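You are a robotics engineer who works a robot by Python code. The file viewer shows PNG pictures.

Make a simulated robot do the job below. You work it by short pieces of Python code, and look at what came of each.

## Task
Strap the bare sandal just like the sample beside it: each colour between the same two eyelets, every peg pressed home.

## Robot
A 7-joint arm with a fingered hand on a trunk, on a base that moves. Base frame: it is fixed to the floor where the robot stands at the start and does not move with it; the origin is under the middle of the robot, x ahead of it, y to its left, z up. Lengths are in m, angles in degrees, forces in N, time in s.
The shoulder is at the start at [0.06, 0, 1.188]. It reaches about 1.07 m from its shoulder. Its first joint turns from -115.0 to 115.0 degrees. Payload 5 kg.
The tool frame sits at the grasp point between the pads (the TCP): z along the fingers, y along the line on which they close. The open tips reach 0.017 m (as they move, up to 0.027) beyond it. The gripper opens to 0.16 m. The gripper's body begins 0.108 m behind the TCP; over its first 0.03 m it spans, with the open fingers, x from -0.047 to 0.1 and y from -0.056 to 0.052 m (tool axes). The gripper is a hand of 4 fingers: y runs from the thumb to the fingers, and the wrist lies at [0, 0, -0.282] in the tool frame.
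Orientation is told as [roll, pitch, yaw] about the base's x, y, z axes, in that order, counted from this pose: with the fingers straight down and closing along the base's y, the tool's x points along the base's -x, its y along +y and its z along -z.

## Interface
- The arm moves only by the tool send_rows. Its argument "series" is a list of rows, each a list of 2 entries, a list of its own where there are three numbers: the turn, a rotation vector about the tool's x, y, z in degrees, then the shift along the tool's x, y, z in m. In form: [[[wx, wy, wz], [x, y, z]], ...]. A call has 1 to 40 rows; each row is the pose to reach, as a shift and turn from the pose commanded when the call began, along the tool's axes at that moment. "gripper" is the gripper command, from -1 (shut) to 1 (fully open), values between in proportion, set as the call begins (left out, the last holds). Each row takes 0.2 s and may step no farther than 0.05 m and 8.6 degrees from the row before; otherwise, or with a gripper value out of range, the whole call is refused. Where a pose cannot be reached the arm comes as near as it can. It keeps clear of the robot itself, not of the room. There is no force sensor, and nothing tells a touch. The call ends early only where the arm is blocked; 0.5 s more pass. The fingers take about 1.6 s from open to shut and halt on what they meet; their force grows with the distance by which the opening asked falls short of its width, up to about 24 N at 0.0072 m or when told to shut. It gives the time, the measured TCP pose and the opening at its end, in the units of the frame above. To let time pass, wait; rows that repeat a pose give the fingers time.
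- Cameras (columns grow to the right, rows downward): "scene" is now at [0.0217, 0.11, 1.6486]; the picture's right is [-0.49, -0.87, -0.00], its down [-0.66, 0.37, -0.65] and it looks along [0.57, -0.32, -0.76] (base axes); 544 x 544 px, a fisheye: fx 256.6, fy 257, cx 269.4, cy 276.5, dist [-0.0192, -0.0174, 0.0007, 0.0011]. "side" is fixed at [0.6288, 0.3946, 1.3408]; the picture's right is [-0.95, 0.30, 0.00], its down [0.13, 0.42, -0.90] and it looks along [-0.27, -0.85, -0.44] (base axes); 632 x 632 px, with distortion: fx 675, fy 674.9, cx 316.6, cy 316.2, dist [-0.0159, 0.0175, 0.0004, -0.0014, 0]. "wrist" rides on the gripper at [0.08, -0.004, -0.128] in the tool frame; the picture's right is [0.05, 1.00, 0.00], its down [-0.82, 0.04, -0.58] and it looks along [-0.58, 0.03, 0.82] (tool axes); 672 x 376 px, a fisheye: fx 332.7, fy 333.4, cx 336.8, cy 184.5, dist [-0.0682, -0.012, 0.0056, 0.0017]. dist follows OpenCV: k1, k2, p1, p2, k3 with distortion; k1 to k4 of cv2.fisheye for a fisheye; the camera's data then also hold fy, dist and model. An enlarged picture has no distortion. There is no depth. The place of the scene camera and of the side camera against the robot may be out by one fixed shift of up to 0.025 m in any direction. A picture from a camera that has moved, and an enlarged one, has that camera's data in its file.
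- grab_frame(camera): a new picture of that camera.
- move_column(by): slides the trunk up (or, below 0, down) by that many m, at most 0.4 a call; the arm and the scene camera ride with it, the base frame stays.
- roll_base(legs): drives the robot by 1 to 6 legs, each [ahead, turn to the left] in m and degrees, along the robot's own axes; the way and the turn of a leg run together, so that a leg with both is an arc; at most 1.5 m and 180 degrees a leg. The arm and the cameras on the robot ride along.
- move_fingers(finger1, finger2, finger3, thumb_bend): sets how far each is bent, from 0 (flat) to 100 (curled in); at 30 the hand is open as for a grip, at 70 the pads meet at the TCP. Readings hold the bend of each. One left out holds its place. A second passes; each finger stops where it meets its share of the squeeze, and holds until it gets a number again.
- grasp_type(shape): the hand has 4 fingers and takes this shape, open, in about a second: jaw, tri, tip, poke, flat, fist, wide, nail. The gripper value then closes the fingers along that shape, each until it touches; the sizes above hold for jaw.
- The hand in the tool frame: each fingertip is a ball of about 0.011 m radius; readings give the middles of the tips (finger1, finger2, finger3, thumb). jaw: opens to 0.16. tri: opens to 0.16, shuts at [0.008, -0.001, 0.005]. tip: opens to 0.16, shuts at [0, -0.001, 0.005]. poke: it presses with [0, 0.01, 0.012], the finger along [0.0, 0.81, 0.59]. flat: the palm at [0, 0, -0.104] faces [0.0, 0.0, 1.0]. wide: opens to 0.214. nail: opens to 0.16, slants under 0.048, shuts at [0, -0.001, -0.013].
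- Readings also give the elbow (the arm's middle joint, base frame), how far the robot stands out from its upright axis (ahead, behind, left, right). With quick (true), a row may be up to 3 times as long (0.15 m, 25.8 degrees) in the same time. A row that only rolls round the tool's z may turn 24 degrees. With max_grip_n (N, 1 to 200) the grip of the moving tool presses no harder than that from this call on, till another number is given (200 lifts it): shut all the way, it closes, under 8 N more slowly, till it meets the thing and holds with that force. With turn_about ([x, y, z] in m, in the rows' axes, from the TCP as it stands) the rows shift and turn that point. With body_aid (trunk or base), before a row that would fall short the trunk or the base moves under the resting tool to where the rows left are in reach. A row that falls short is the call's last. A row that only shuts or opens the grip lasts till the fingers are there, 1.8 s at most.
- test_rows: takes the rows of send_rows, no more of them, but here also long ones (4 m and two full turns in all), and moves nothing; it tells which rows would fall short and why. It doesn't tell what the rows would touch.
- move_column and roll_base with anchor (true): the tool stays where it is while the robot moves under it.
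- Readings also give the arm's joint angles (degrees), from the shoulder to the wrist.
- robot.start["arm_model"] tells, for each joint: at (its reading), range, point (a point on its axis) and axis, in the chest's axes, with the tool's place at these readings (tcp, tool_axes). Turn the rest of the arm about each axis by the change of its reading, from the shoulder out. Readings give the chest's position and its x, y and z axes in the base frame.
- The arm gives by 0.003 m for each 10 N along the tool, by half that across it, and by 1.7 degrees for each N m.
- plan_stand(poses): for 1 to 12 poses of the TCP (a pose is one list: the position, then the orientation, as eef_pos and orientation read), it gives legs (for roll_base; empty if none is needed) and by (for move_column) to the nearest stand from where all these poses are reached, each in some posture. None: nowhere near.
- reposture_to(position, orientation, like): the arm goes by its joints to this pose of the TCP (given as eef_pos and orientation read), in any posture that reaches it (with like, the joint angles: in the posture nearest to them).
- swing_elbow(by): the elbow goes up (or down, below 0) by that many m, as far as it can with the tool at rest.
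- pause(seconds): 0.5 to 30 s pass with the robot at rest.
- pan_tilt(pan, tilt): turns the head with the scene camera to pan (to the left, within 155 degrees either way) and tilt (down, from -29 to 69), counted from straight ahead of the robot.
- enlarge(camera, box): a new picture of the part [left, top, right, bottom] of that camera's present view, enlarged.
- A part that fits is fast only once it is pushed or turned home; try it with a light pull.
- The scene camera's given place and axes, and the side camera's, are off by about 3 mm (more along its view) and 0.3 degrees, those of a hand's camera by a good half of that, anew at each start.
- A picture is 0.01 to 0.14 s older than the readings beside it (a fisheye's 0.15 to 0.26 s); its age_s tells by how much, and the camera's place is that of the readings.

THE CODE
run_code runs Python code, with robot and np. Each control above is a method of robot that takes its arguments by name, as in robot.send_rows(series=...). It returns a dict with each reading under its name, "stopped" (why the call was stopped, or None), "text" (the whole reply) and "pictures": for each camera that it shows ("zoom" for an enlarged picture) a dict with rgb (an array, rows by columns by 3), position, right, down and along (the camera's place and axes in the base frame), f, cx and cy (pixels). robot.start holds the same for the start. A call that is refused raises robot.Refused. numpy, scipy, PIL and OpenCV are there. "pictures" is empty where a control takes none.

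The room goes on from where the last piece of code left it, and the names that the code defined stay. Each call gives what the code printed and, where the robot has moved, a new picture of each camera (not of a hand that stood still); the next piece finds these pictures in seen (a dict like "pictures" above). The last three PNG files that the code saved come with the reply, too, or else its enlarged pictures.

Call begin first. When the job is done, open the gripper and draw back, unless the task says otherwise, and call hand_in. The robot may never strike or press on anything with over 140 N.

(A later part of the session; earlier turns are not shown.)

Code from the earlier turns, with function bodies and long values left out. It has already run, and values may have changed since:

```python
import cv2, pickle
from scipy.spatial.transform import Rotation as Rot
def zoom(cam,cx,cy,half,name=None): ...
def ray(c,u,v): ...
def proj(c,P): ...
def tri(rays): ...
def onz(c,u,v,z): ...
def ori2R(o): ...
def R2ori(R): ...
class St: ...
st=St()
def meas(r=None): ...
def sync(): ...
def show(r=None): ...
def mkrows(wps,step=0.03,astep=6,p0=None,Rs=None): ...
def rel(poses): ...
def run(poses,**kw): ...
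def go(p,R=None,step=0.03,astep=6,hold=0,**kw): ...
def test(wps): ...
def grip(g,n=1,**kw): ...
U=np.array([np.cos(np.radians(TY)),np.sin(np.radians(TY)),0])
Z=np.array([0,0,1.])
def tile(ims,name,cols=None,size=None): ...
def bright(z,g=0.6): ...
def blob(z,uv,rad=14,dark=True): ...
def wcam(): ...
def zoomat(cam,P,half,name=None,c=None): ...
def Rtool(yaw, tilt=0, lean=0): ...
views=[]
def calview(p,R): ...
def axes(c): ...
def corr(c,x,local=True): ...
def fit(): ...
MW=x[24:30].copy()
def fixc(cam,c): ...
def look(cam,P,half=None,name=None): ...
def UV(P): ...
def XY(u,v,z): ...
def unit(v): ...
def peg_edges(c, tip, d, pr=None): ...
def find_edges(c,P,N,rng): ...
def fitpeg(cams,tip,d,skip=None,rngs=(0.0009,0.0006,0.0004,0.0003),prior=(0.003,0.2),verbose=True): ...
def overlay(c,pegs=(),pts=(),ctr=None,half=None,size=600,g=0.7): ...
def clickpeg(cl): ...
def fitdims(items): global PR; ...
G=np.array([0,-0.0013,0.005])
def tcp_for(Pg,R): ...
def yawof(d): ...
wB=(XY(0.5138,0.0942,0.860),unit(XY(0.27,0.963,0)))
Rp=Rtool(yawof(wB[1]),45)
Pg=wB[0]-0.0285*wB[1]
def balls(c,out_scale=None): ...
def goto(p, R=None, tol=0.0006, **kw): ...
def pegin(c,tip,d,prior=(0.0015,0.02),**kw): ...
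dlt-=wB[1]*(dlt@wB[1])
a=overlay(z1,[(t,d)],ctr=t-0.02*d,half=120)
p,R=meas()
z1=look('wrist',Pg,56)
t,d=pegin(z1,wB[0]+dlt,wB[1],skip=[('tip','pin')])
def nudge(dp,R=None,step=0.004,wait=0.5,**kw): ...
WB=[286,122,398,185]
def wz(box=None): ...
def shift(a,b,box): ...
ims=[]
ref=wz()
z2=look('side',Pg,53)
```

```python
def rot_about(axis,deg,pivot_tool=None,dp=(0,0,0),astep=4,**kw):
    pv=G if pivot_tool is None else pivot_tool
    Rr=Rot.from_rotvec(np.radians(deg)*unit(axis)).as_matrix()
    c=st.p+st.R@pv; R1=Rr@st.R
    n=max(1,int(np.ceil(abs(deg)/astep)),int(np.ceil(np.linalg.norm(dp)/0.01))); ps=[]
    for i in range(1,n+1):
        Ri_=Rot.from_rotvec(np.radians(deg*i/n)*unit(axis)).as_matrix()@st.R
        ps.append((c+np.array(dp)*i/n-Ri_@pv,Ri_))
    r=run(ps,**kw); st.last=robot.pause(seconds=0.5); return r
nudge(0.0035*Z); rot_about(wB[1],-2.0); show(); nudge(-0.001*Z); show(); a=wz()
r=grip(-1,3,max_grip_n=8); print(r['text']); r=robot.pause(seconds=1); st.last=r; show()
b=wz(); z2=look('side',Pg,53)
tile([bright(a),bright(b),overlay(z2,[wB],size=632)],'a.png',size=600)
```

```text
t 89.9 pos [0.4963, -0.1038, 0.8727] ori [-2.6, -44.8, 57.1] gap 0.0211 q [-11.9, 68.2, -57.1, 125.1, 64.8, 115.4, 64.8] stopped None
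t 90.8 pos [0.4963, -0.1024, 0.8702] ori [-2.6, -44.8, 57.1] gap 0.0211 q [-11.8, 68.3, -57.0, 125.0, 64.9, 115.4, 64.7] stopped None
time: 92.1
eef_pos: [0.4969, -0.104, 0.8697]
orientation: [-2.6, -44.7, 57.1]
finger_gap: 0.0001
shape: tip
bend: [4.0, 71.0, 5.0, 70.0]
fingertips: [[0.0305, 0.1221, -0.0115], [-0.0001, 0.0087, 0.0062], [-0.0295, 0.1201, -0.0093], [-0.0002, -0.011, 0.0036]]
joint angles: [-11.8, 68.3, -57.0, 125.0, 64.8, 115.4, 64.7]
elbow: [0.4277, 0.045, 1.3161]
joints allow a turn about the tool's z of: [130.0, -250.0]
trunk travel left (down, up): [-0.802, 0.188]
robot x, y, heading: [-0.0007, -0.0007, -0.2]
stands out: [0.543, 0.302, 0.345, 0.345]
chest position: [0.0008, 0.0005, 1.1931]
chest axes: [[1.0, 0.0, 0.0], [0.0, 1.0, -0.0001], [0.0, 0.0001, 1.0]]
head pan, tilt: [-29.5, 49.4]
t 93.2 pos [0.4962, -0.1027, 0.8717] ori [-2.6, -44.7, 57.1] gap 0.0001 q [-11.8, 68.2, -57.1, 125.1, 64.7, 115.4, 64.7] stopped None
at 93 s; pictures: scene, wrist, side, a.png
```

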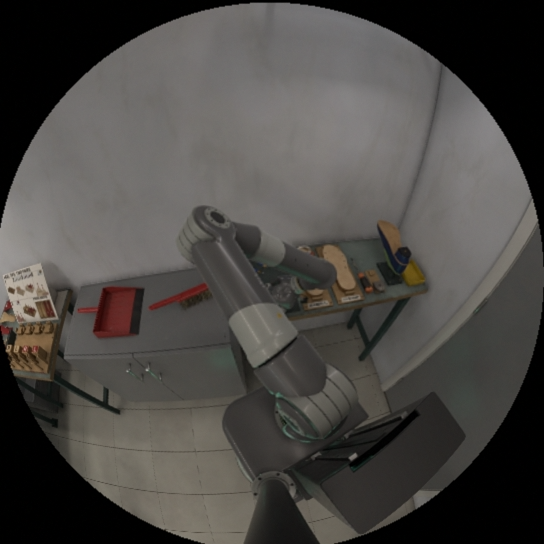

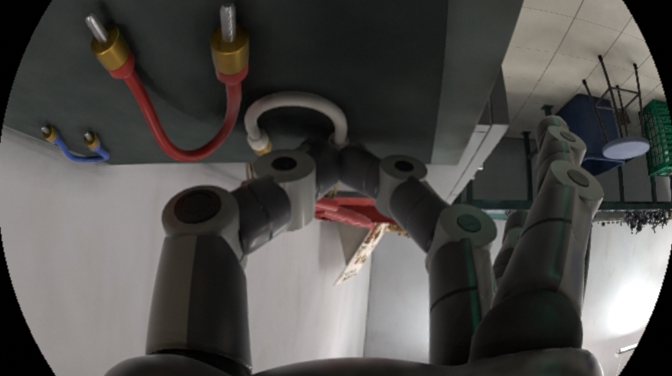

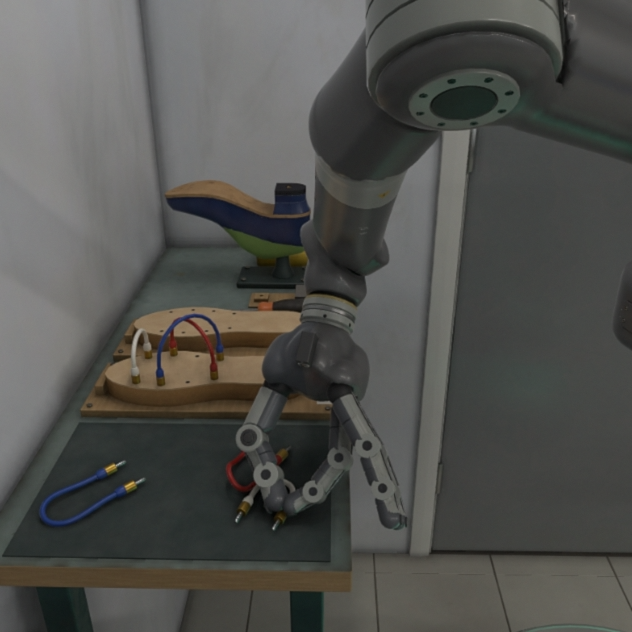

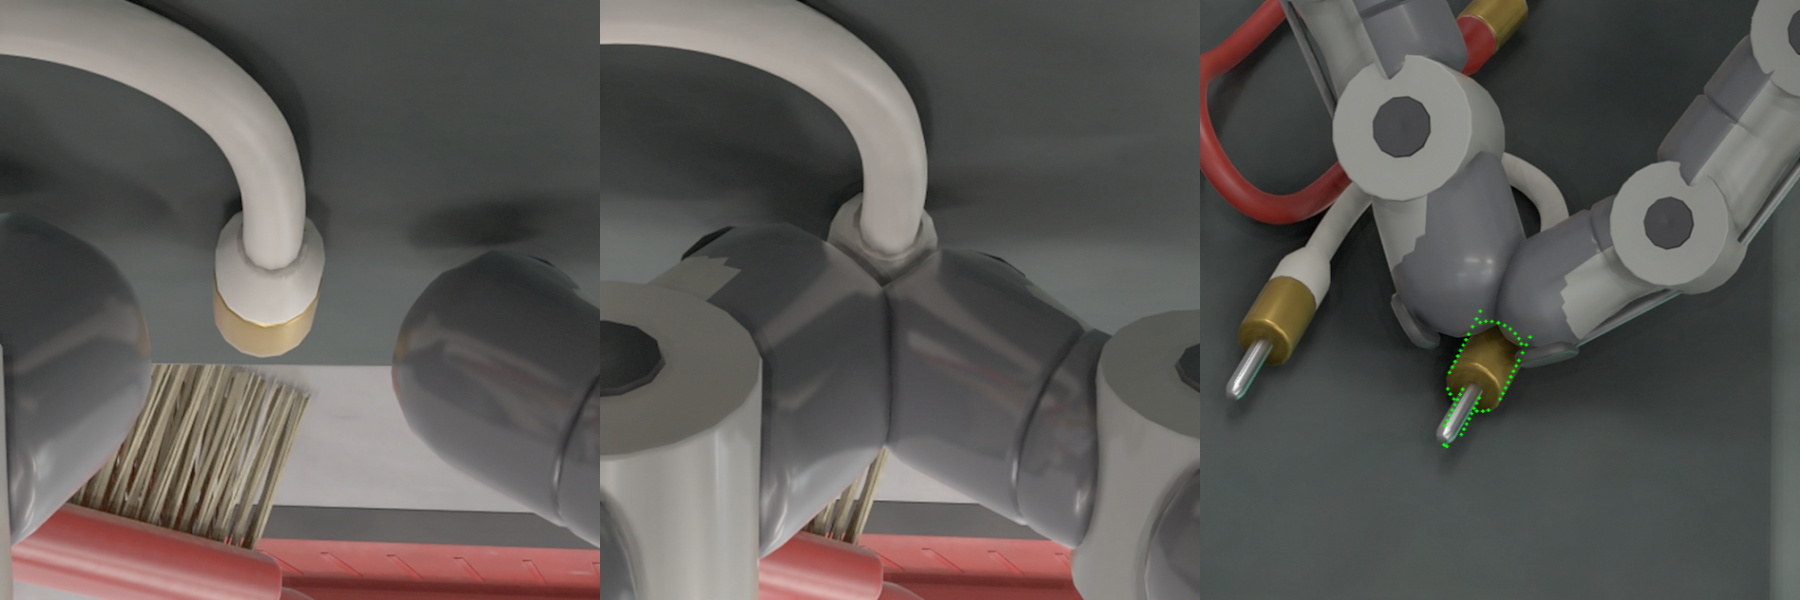

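```python
nudge(0.004*Z,step=0.002); show(); b=wz(); z2=look('side',Pg,53)
nudge(0.008*Z,step=0.002); show(); b2=wz(); z3=look('side',Pg,53)
tile([bright(b),overlay(z2,[wB],size=632),bright(b2),overlay(z3,[wB],size=632)],'a.png',size=480)
```

```text
t 94.7 pos [0.4953, -0.1024, 0.8735] ori [-2.5, -44.7, 57.1] gap 0.0001 q [-11.9, 67.8, -57.3, 125.2, 64.4, 115.4, 64.9] stopped None
t 96.5 pos [0.4959, -0.1044, 0.8817] ori [-2.6, -44.6, 57.1] gap 0.0001 q [-12.2, 66.9, -58.0, 125.5, 63.6, 115.3, 65.3] stopped None
at 96 s; pictures: scene, wrist, side, a.png
```

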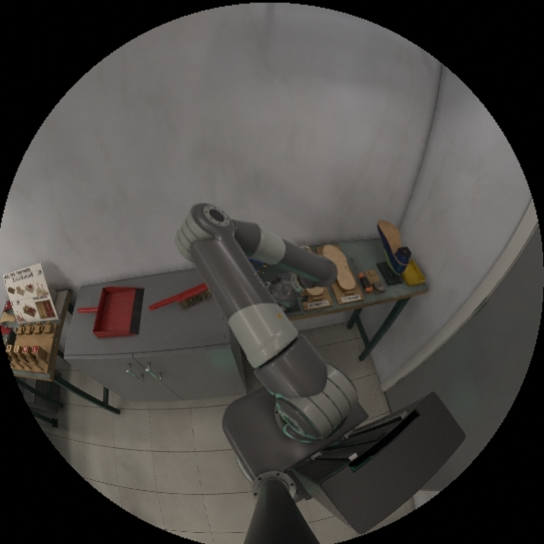

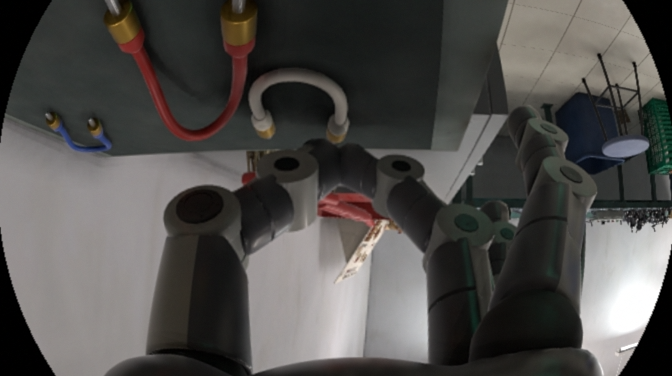

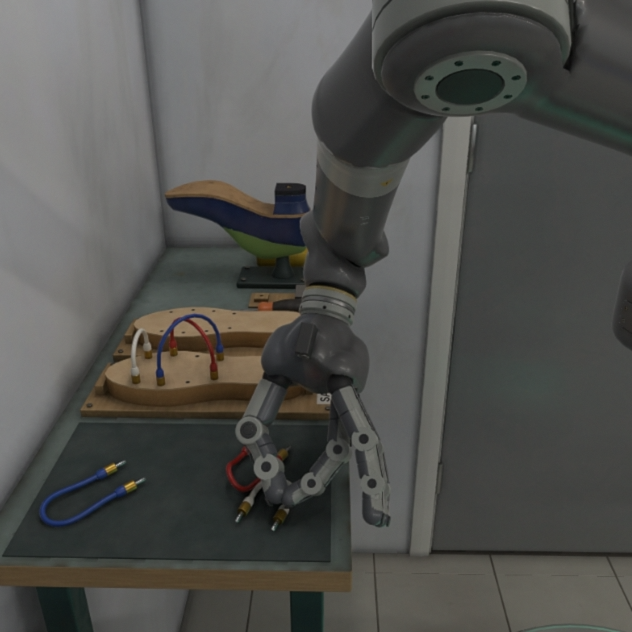

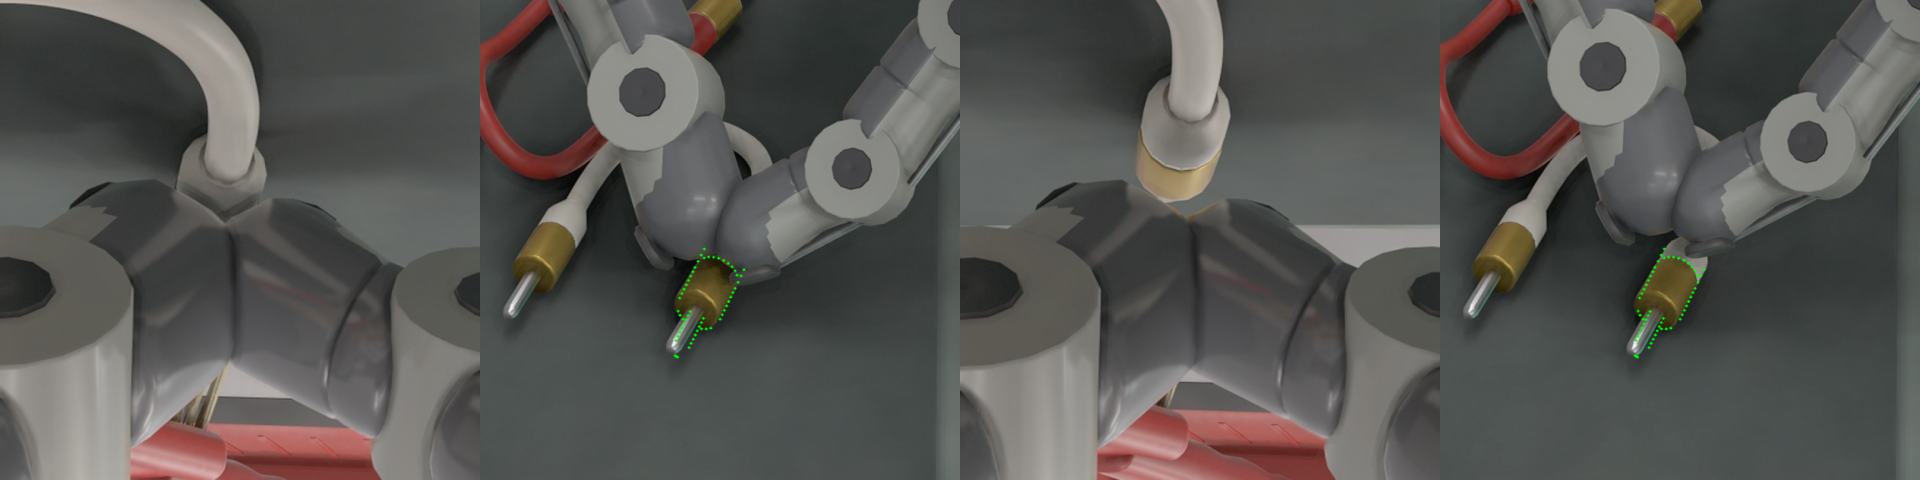

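```python
print(st.last['bend'])
def gap(w,n=1,**kw):
    r=grip(w/0.08-1,n,**kw); st.last=robot.pause(seconds=0.5); return st.last
gap(0.018); print(st.last['bend'],st.last['finger_gap'])
nudge(-0.0135*Z,step=0.004); show(); ims=[wz()]
for w in(0.0105,0.007,0.0035):
    r=gap(w); print(w,r['finger_gap'],r['eef_pos'],r['bend'],r['fingertips'][1],r['fingertips'][3]); ims.append(wz())
tile([bright(i) for i in ims],'a.png',size=480)
nudge(0.008*Z,step=0.002); show(); b=wz(); z2=look('side',Pg,53)
tile([bright(b),overlay(z2,[wB],size=632)],'b.png',size=600)
```

```text
[27.0, 71.0, 27.0, 70.0]
[1.0, 66.0, 2.0, 66.0] 0.0176
t 99.7 pos [0.4962, -0.1028, 0.8702] ori [-2.9, -45.0, 57.4] gap 0.0184 q [-11.5, 68.2, -56.6, 125.0, 65.1, 115.2, 64.3] stopped None
0.0105 0.0074 [0.4958, -0.1026, 0.8705] [15.0, 70.0, 14.0, 68.0] [-0.0001, 0.0122, 0.0054] [-0.0014, -0.014, 0.0029]
0.007 0.0068 [0.4955, -0.1022, 0.8709] [2.0, 68.0, 1.0, 68.0] [0.0001, 0.0142, 0.0065] [0.0005, -0.0172, 0.0039]
0.0035 0.002 [0.4959, -0.1024, 0.8709] [10.0, 71.0, 15.0, 69.0] [-0.0003, 0.0087, 0.005] [-0.0006, -0.0129, 0.004]
t 106.0 pos [0.4959, -0.1024, 0.8773] ori [-2.8, -44.9, 57.3] gap 0.0043 q [-11.9, 67.4, -57.3, 125.4, 64.3, 115.1, 64.9] stopped None
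at 106 s; pictures: scene, wrist, side, a.png, b.png
```

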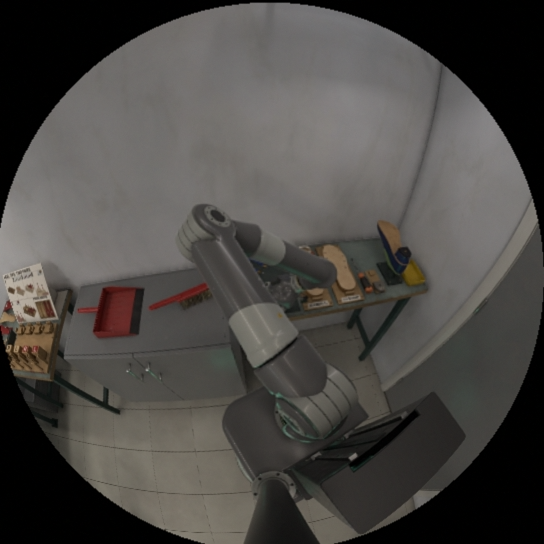

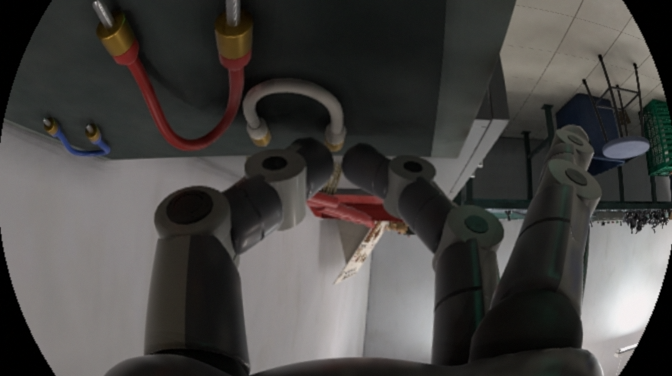

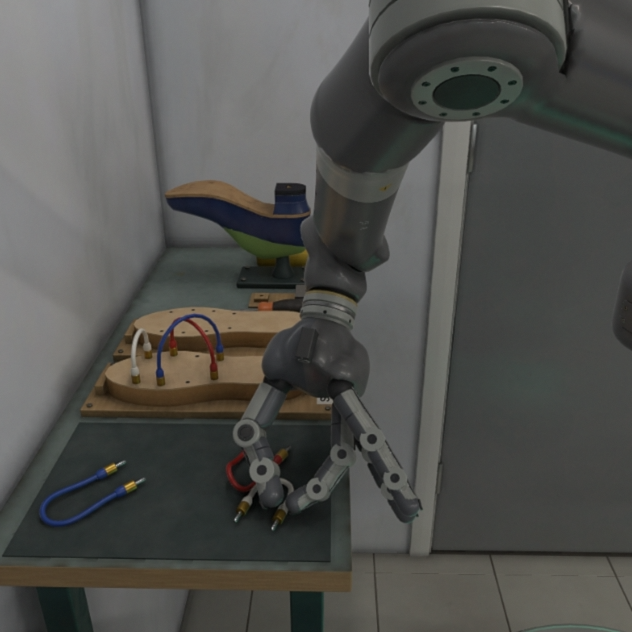

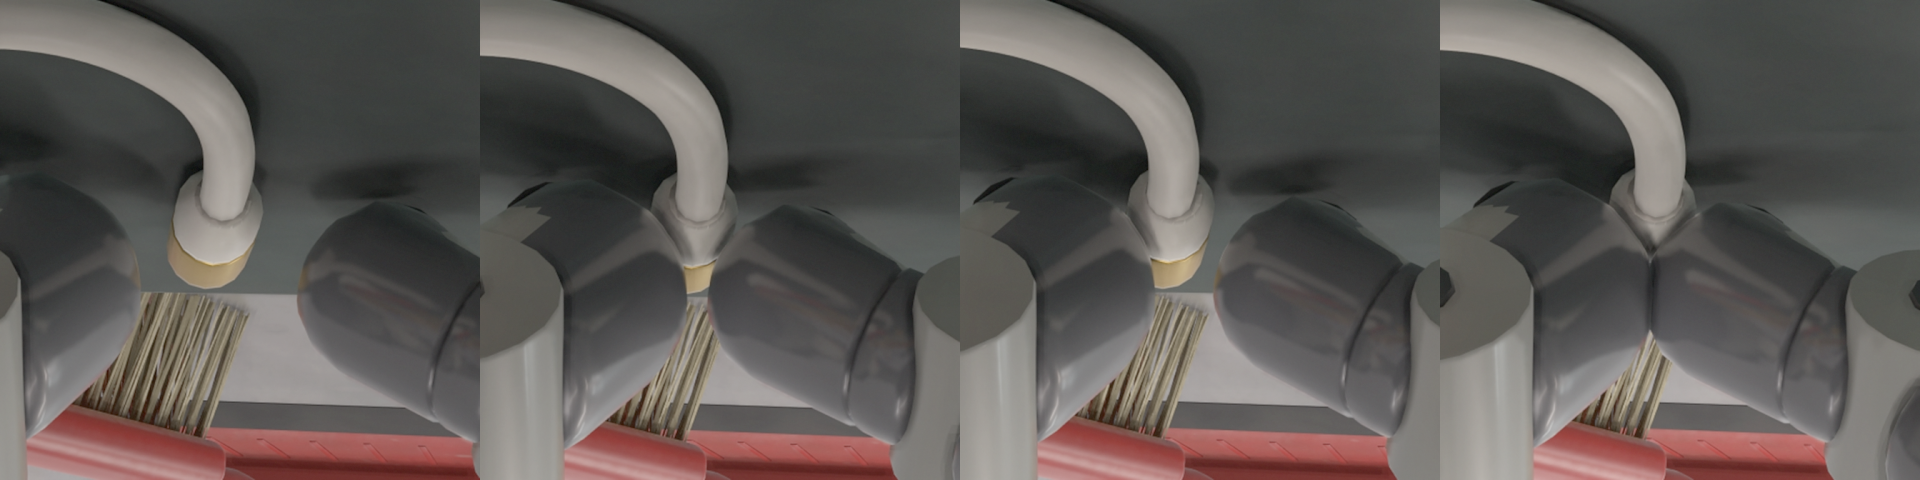

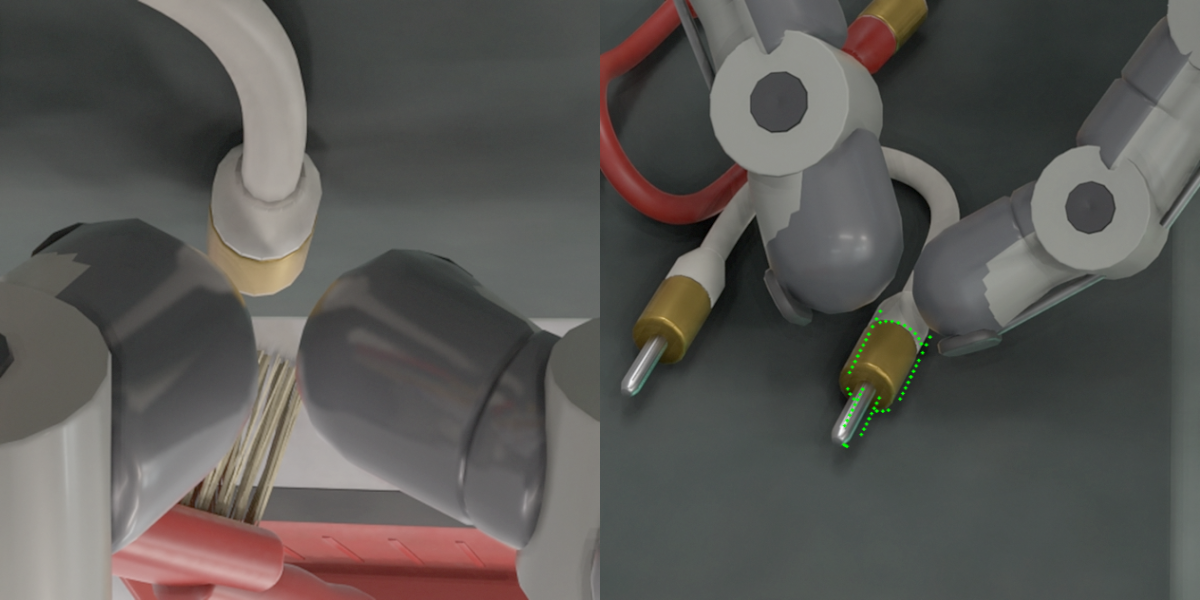

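```python
gap(0.018)
t,d=fitpeg([z2],wB[0]+0.001*U,wB[1],prior=(0.001,0.1)); print(UV(t-wB[0])*1000)
nudge(0.007*wB[1]+0.0007*U-0.0075*Z,step=0.004); show(); ims=[wz()]; z2=look('side',Pg,53)
r=gap(0.0035); print(r['finger_gap'],r['eef_pos'],r['bend'],r['fingertips'][1],r['fingertips'][3]); ims.append(wz()); z3=look('side',Pg,53)
nudge(0.008*Z,step=0.002); show(); ims.append(wz()); z4=look('side',Pg,53)
tile([bright(i) for i in ims],'a.png',size=600)
tile([bright(i) for i in (z2,z3,z4)],'b.png',size=600)
```

```text
fit n [56] med res px 0.27 tipUV [0.5129 0.1111 0.878 ] dUV [0.2527 0.9617 0.1065]
[-0.8898 16.9495 18.0098]
t 109.1 pos [0.5021, -0.0972, 0.8708] ori [-2.7, -44.9, 57.4] gap 0.0187 q [-12.7, 68.2, -56.7, 125.1, 66.0, 114.9, 65.4] stopped None
0.0062 [0.5021, -0.0973, 0.8711] [11.0, 71.0, 11.0, 69.0] [-0.0002, 0.0088, 0.0033] [0.0, -0.0133, 0.0024]
t 112.1 pos [0.501, -0.0976, 0.8765] ori [-2.8, -44.9, 57.3] gap 0.0045 q [-13.3, 67.5, -57.8, 125.4, 64.9, 115.4, 65.7] stopped None
at 112 s; pictures: scene, wrist, side, a.png, b.png
```

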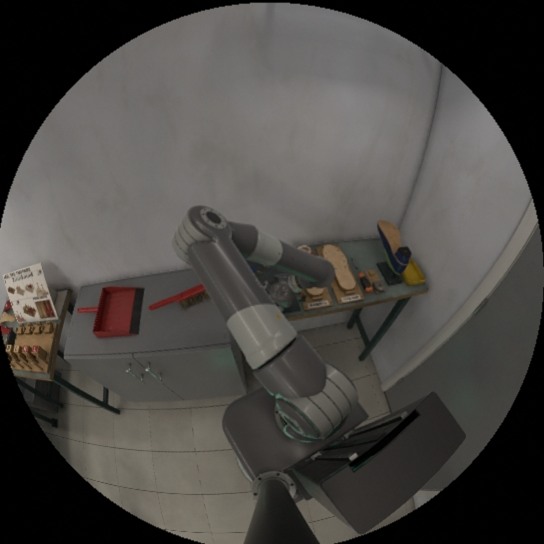

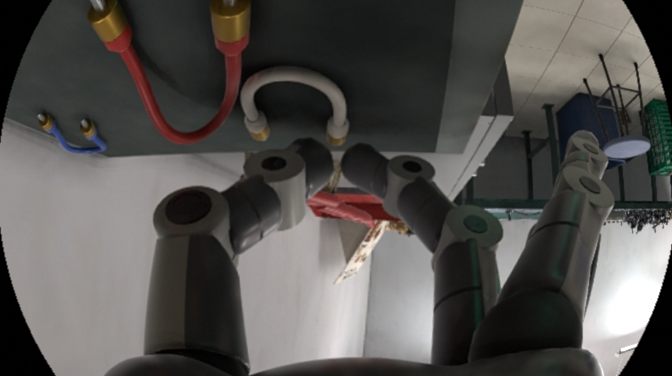

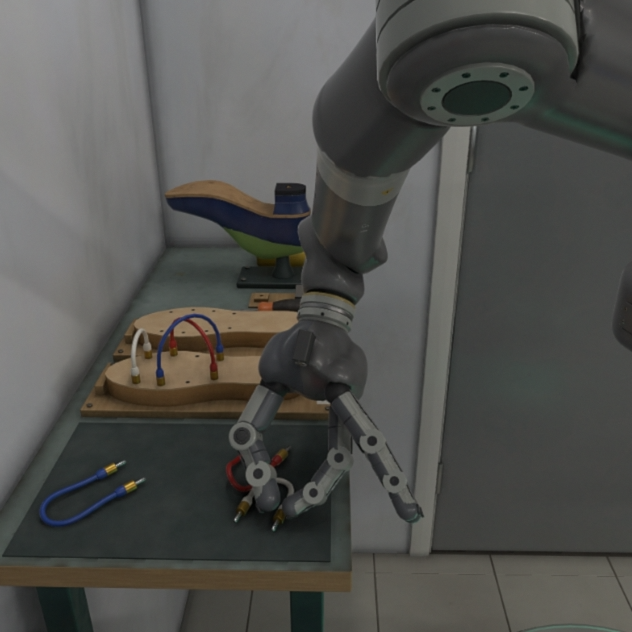

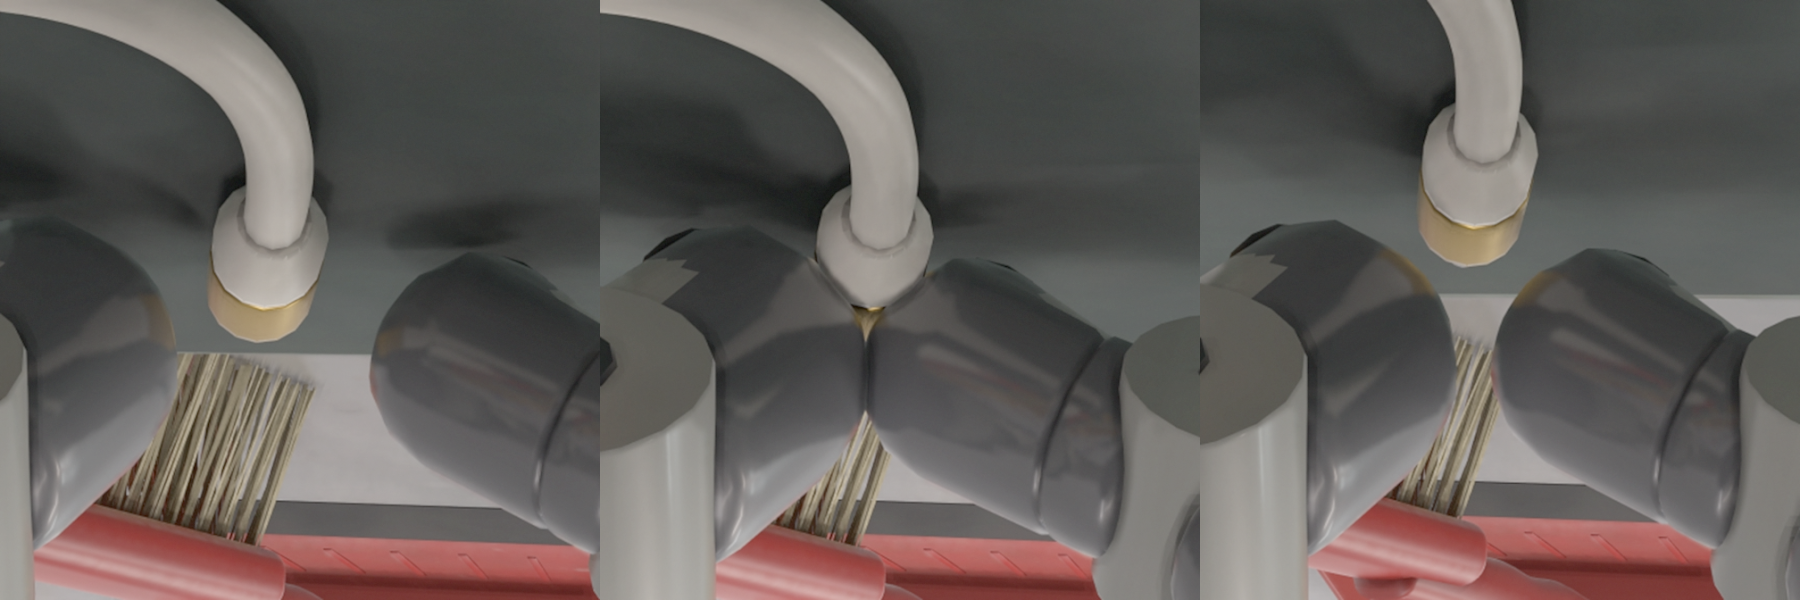

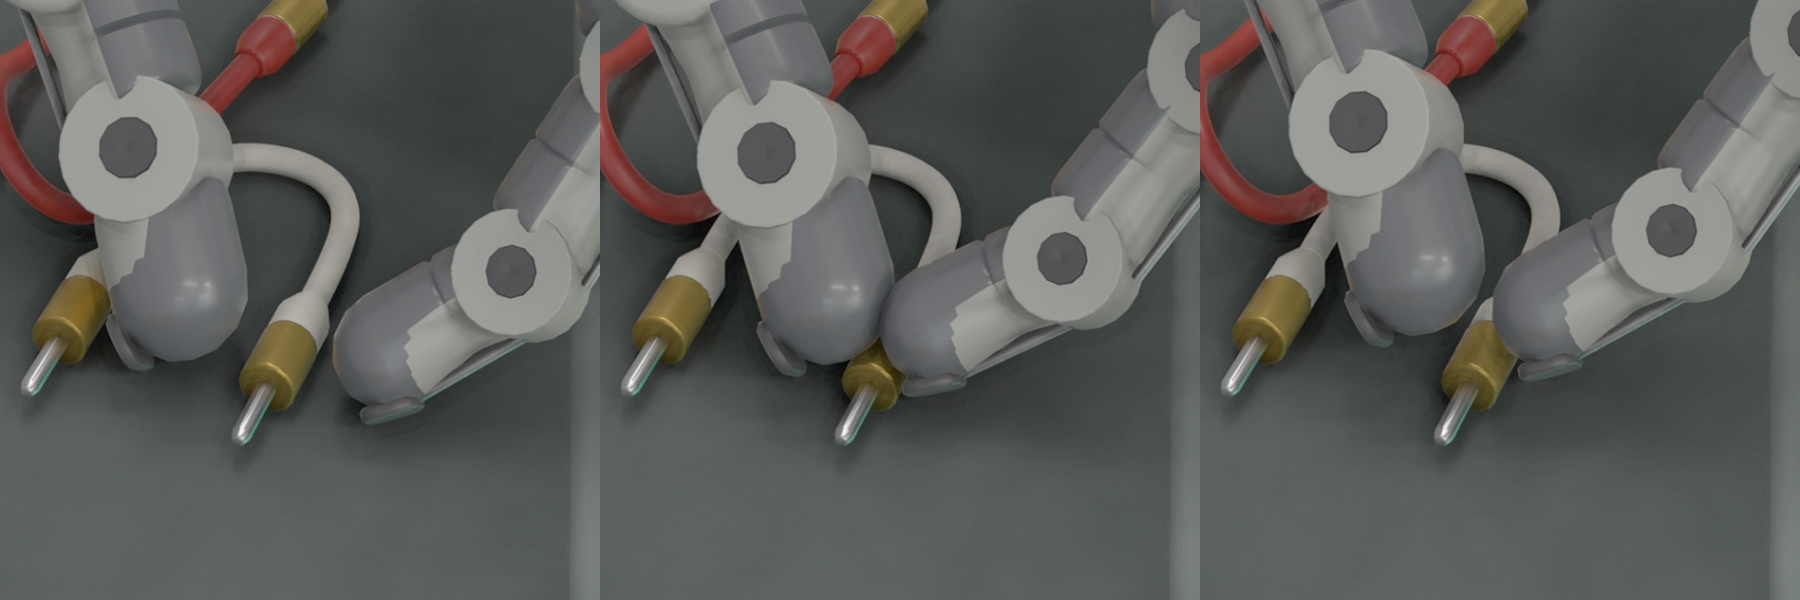

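```python
gap(0.016); nudge(-0.006*Z,step=0.003); show()
gap(0.04,max_grip_n=5); gap(0.066); show(); z2=look('side',Pg,53)
nudge(0.04*Z,step=0.01); 
r=robot.grasp_type(shape='nail'); st.last=r
Rv=Rtool(yawof(wB[1]),10)
goto(np.r_[Pg[:2],0.92],Rv,gripper=0.02/0.08-1); show()
z1=look('wrist',Pg+0.02*U,110); z3=look('side',Pg+0.01*Z,70)
tile([bright(i) for i in (z2,z1,z3)],'a.png',size=632)
```

```text
t 114.4 pos [0.5008, -0.0962, 0.8716] ori [-2.7, -44.8, 57.3] gap 0.0172 q [-13.0, 68.1, -57.2, 125.2, 65.5, 115.3, 65.5] stopped None
t 117.5 pos [0.5005, -0.0969, 0.8714] ori [-3.0, -44.9, 57.3] gap 0.0671 q [-13.0, 68.2, -57.2, 125.2, 65.6, 115.3, 65.4] stopped None
t 124.1 pos [0.4995, -0.1024, 0.92] ori [0.2, -9.9, 55.2] gap 0.0194 q [-43.1, 77.2, -84.1, 124.0, 57.4, 102.9, 102.2] stopped None
at 124 s; pictures: scene, wrist, side, a.png
```

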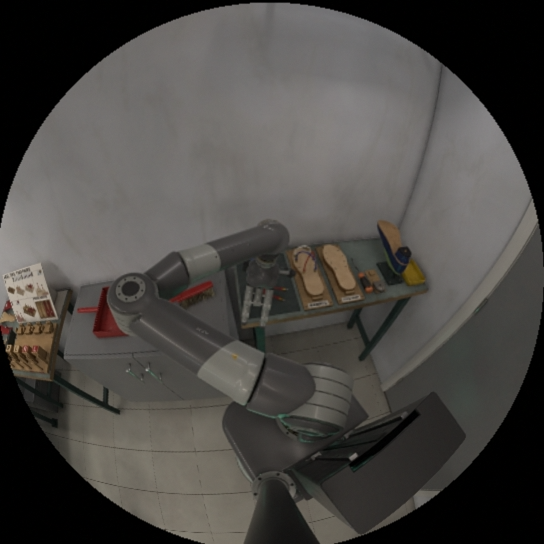

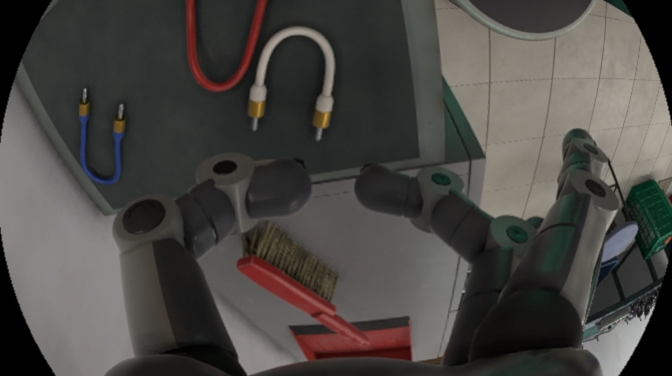

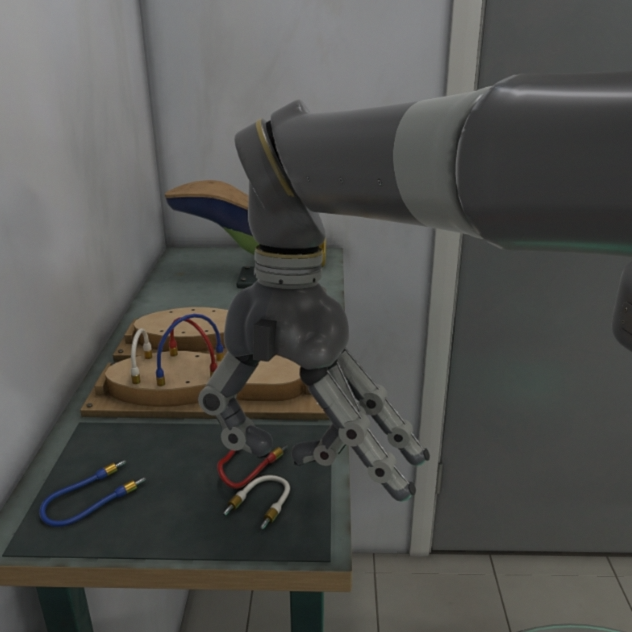

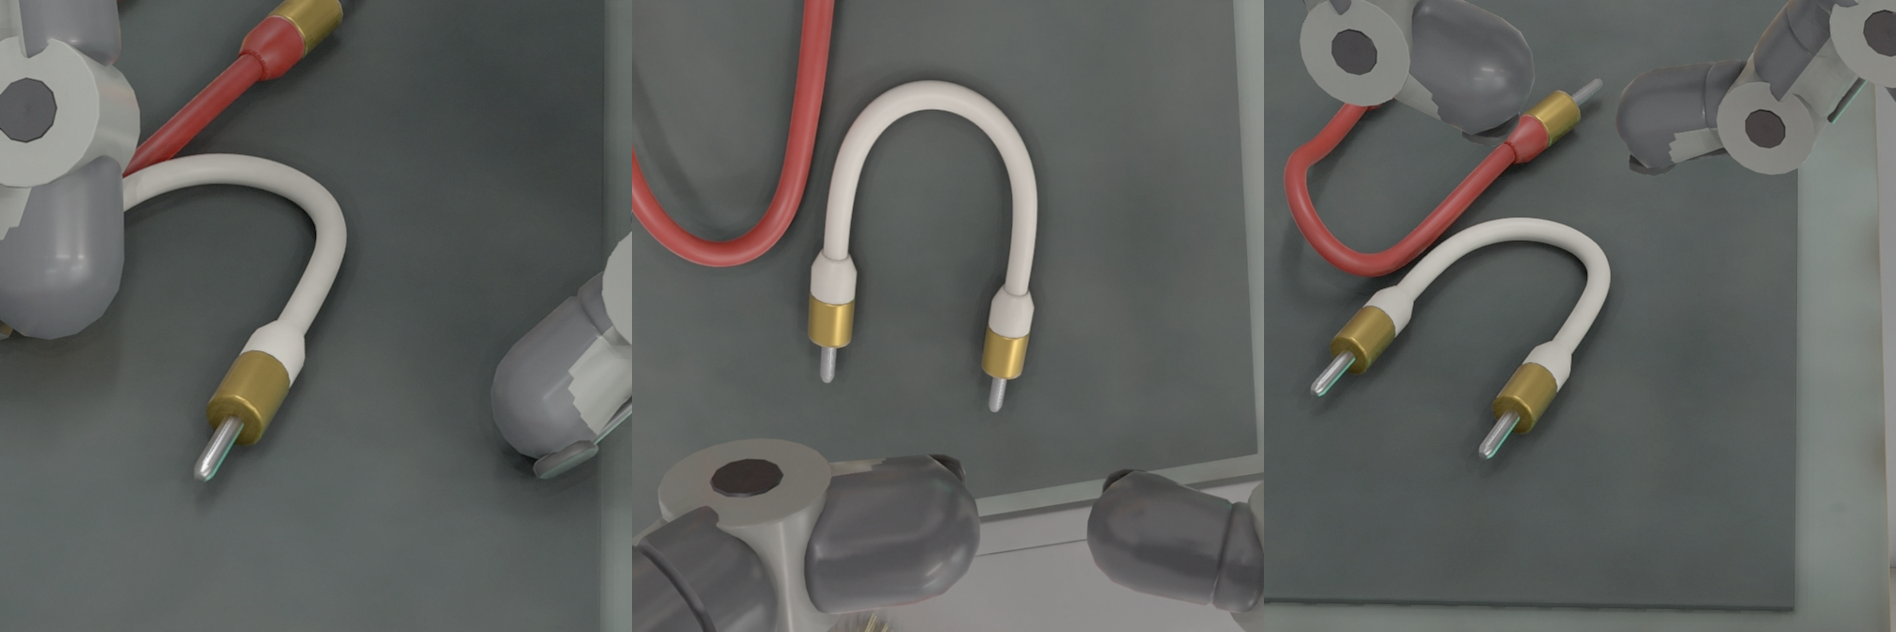

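```python
k=672/632
t,d=clickpeg([(z1,((996-632)*k,408*k),((1018-632)*k,291*k)),(z3,(1486-1264,453),(1564-1264,348))]); wB=fitpeg([z1,z3],t,d)
t,d=clickpeg([(z1,((828-632)*k,379*k),((836-632)*k,256*k)),(z3,(1317-1264,391),(1407-1264,292))]); wA=fitpeg([z1,z3],t,d)
print(np.linalg.norm(wA[0]-wB[0]))
GN=np.array([0,-0.0013,-0.0015])   # nail bottoms in the tool frame
def flat(d): d=np.array(d,float); d[2]=0; return unit(d)
dB=flat(wB[1]); Rp=Rtool(yawof(dB),25)
GB=np.array([0,-0.0013,-0.013])    # midpoint of the balls, nail shape
Pst=wB[0]-0.023*wB[1]
goto(np.r_[Pst[:2],0.855+0.013+0.012]-Rp@GB,Rp,step=0.01); show(); print(st.last['fingertips'])
z1=look('wrist',Pst,70); z2=look('side',Pst,53)
tile([overlay(z1,[wB,wA],balls(z1),size=672),overlay(z2,[wB,wA],balls(z2),size=672)],'a.png')
```

```text
click len 0.0348 [0.0003 0.0003 0.0007 0.0007]
fit n [44, 56] med res px 0.34 tipUV [0.5261 0.0919 0.8604] dUV [ 0.4172  0.9085 -0.0227]
click len 0.0351 [0.0001 0.0001 0.0006 0.0006]
fit n [55, 54] med res px 0.23 tipUV [0.5647 0.074  0.8611] dUV [0.4393 0.8983 0.0112]
0.04252805880870847
t 127.1 pos [0.5136, -0.0953, 0.8686] ori [0.2, -25.1, 46.3] gap 0.0202 q [-34.7, 78.1, -73.3, 126.7, 72.6, 107.5, 95.8] stopped None
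[[0.0305, 0.1248, -0.0155], [-0.0001, 0.0206, -0.0119], [-0.0303, 0.1229, -0.0131], [-0.0003, -0.0224, -0.014]]
at 127 s; pictures: scene, wrist, side, a.png
```

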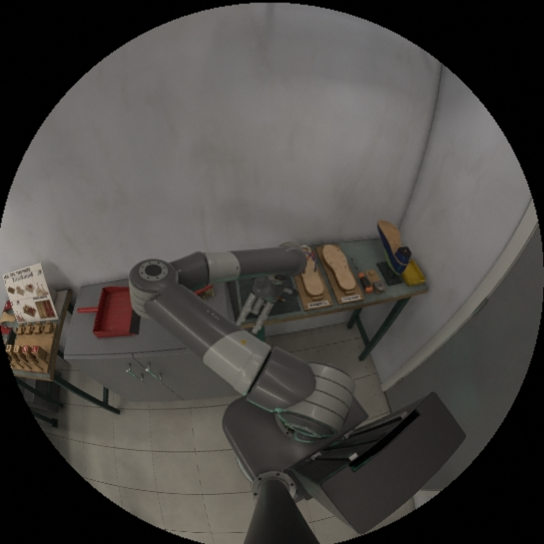

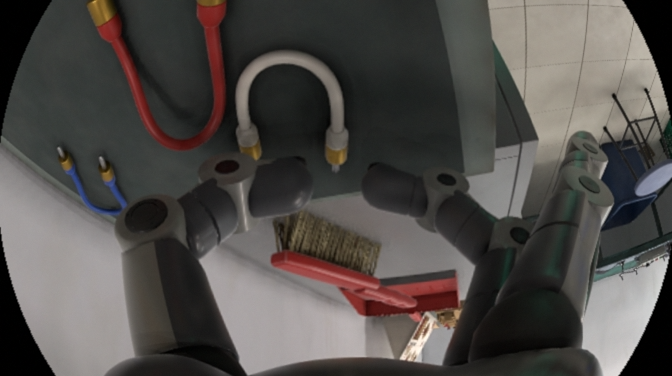

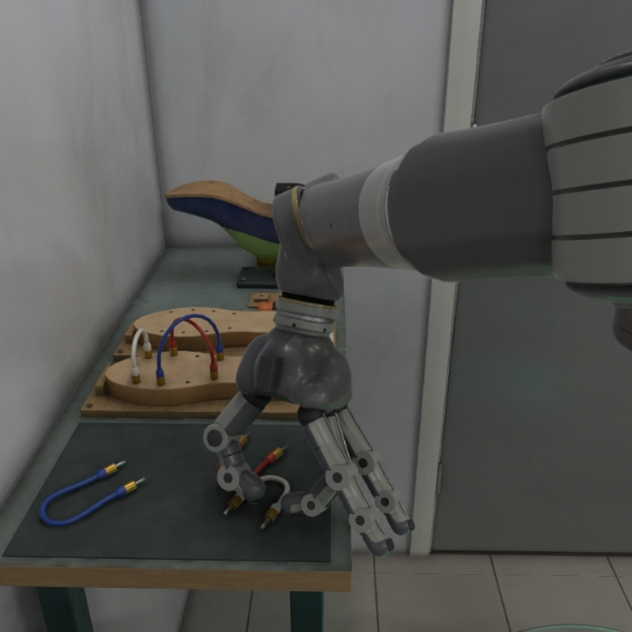

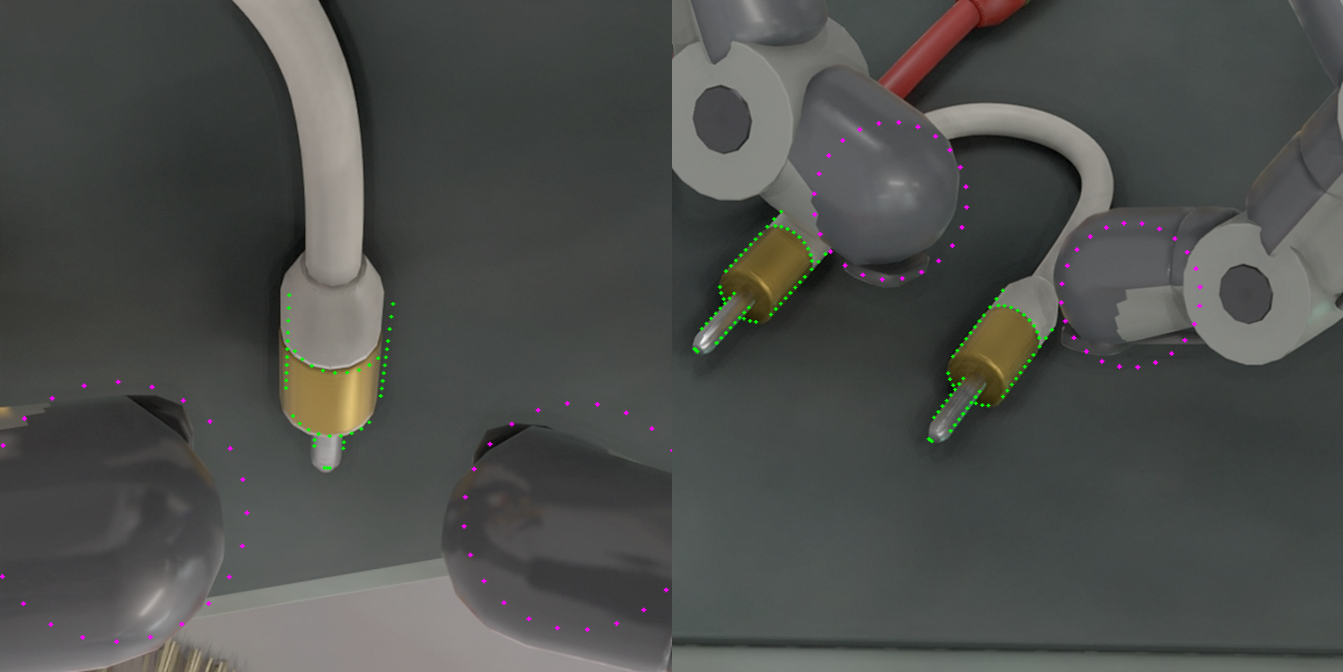

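```python
p,R=meas(); print(p,R.T@(z1['position']-p))
for i in range(5):
    r=robot.grab_frame(camera='wrist'); c=fixc('wrist',r['pictures']['wrist'])
    r2=robot.pause(seconds=0.5); p,R=meas(r2); print(r.get('eef_pos'),r2['eef_pos'],r2['orientation'],c['position'],R.T@(c['position']-p),r2['fingertips'][1])
print(r.keys())
for v in views:
    p,R=meas(v['r']); c=corr(v['z'],MW); print(R.T@(c['position']-p),np.degrees(Rot.from_matrix(R.T@axes(c)).as_rotvec()))
```

```text
[ 0.5136 -0.0953  0.8686] [ 0.0811 -0.0065 -0.1304]
None [0.5136, -0.0953, 0.8686] [0.2, -25.1, 46.3] [ 0.4297 -0.1932  0.9522] [ 0.0811 -0.0065 -0.1304] [-0.0001, 0.0206, -0.0119]
None [0.5136, -0.0953, 0.8686] [0.2, -25.1, 46.3] [ 0.4297 -0.1932  0.9522] [ 0.0811 -0.0065 -0.1304] [-0.0001, 0.0206, -0.0119]
None [0.5136, -0.0953, 0.8686] [0.2, -25.1, 46.3] [ 0.4297 -0.1932  0.9522] [ 0.0811 -0.0065 -0.1304] [-0.0001, 0.0206, -0.0119]
None [0.5136, -0.0953, 0.8687] [0.2, -25.1, 46.3] [ 0.4298 -0.1932  0.9522] [ 0.0811 -0.0066 -0.1303] [-0.0001, 0.0206, -0.0119]
None [0.5136, -0.0953, 0.8686] [0.2, -25.1, 46.3] [ 0.4298 -0.1932  0.9522] [ 0.0811 -0.0066 -0.1304] [-0.0001, 0.0206, -0.0119]
dict_keys(['stopped', 'text', 'taken', 'pictures'])
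[ 0.0816 -0.0045 -0.1307] [-28.1358 -26.8125  84.1644]
[ 0.0822 -0.0036 -0.1312] [-28.1406 -26.651   84.069 ]
[ 0.0826 -0.0042 -0.1295] [-28.1614 -27.0129  83.9289]
[ 0.0814 -0.0032 -0.129 ] [-27.8802 -26.9464  84.1495]
[ 0.0825 -0.0058 -0.1294] [-28.0304 -26.7598  84.0111]
[ 0.0832 -0.0046 -0.1314] [-28.0596 -26.6959  84.1506]
[ 0.0829 -0.0055 -0.1314] [-28.0756 -26.7431  84.0992]
[ 0.0823 -0.0028 -0.1309] [-28.073  -26.6798  84.0777]
at 130 s; pictures: scene, wrist, side
```

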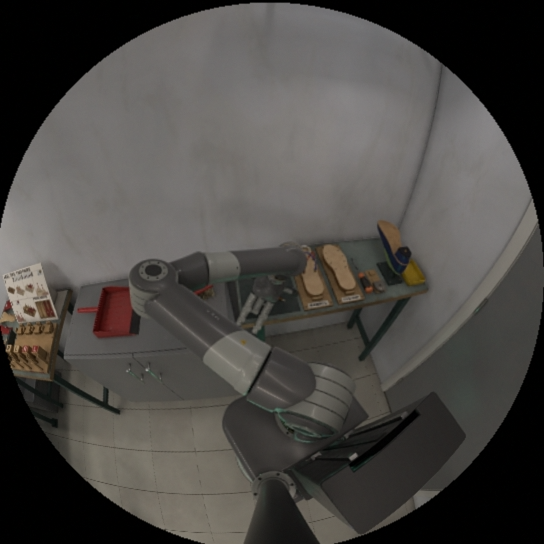

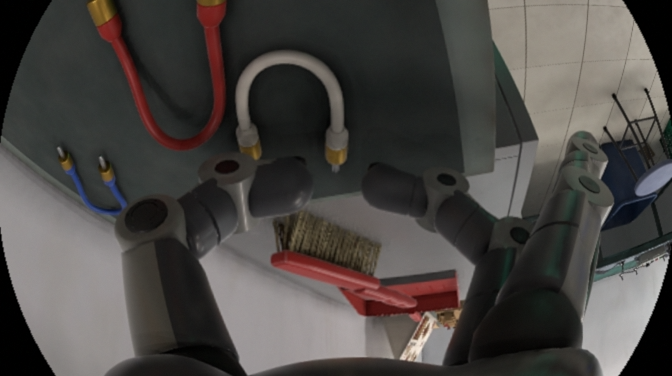

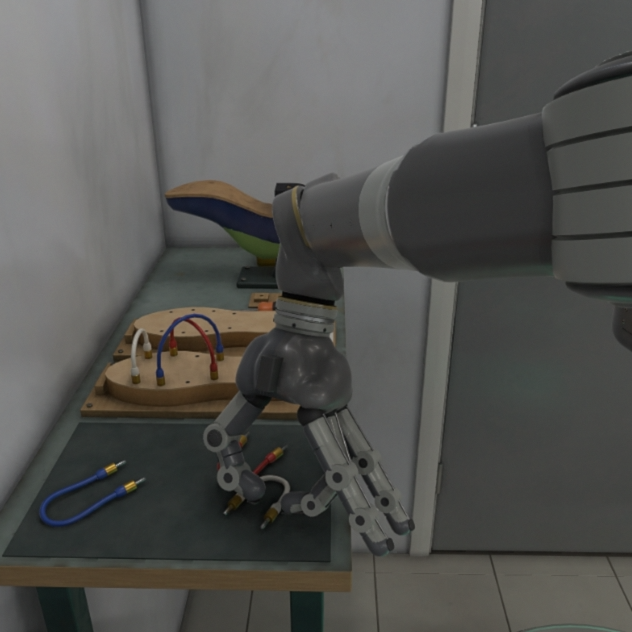

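```python
HS=[]
for v in views:
    p,R=meas(v['r']); c=corr(v['z'],MW); HS.append((R.T@(c['position']-p),R.T@axes(c)))
HS+= [(np.array([0.0811,-0.0065,-0.1304]),HS[0][1]),(np.array([0.083,-0.0044,-0.1294]),HS[1][1])]
def updH():
    global HP,HR
    HP=np.mean([h[0] for h in HS],0); HR=Rot.from_matrix([h[1] for h in HS]).mean().as_matrix()
updH(); print(HP)
rawmeas=meas
def toolof(c):
    R=axes(c)@HR.T; return c['position']-R@HP,R
def meas(r=None):
    if r is not None: return rawmeas(r)
    c=fixc('wrist',robot.grab_frame(camera='wrist')['pictures']['wrist'])
    p,R=rawmeas(st.last); h=R.T@(c['position']-p)
    if np.linalg.norm(h-HP)<0.004 and np.linalg.norm(h-HS[-1][0])>0.0003: HS.append((h,R.T@axes(c))); updH()
    return toolof(c)
def sync():
    robot.pause(seconds=0.5); st.p,st.R=meas(); st.off=np.zeros(3)
def goto(p,R=None,tol=0.0004,**kw):
    R=st.R if R is None else R
    r=go(np.array(p)+st.off,R,**kw)
    if r['stopped']: return r
    r=robot.pause(seconds=0.5); st.last=r
    m=meas()[0]; st.off=st.p-m
    if np.linalg.norm(m-p)>tol:
        r=go(np.array(p)+st.off,R); r=robot.pause(seconds=0.5); st.last=r
    return r
def status():
    p,R=meas(); r=st.last
    print('UV',UV(p),'lag mm',np.round(UV(st.p-st.off-p)*1000,1),'ori',np.round(R2ori(R),1),'gap',r['finger_gap'],'bend',r['bend'],'tips',r['fingertips'][1],r['fingertips'][3])
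goto(np.r_[Pst[:2],0.855+0.013+0.005]-Rp@GB,Rp,step=0.004); status()
ims=[wz([280,130,392,193])]
for i in range(5):
    nudge(-0.0015*Z); status(); ims.append(wz([280,130,392,193]))
z2=look('side',Pst,53)
tile([bright(ims[0]),bright(ims[-1]),overlay(z2,[wB,wA],size=672)],'a.png',size=620)
```

```text
[ 0.0823 -0.0045 -0.1303]
UV [0.517  0.0757 0.8621] lag mm [ 0.6  0.9 -0.9] ori [  0.2 -25.   46.3] gap 0.0202 bend [1.0, 70.0, 2.0, 56.0] tips [-0.0001, 0.0206, -0.0119] [-0.0003, -0.0224, -0.014]
UV [0.5164 0.0749 0.8593] lag mm [1.2 1.6 0.4] ori [  0.2 -25.   46.3] gap 0.0202 bend [1.0, 70.0, 2.0, 56.0] tips [-0.0001, 0.0206, -0.0119] [-0.0003, -0.0224, -0.014]
UV [0.5162 0.0763 0.8577] lag mm [1.4 0.2 0.5] ori [  0.2 -25.   46.3] gap 0.0202 bend [1.0, 70.0, 2.0, 56.0] tips [-0.0001, 0.0206, -0.0119] [-0.0003, -0.0224, -0.014]
UV [0.5171 0.0755 0.8573] lag mm [ 0.6  1.  -0.6] ori [  0.1 -25.   46.4] gap 0.0203 bend [1.0, 70.0, 2.0, 56.0] tips [-0.0001, 0.0206, -0.0119] [-0.0003, -0.0224, -0.014]
UV [0.5154 0.0771 0.8566] lag mm [ 2.3 -0.5 -1.3] ori [ -0.2 -25.1  46.5] gap 0.0203 bend [1.0, 70.0, 2.0, 56.0] tips [-0.0001, 0.0206, -0.0119] [-0.0003, -0.0224, -0.014]
UV [0.5151 0.0771 0.856 ] lag mm [ 2.6 -0.6 -2.3] ori [ -0.5 -25.1  46.6] gap 0.0201 bend [1.0, 70.0, 2.0, 56.0] tips [-0.0001, 0.0206, -0.0119] [0.0008, -0.022, -0.014]
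at 137 s; pictures: scene, wrist, side, a.png
```

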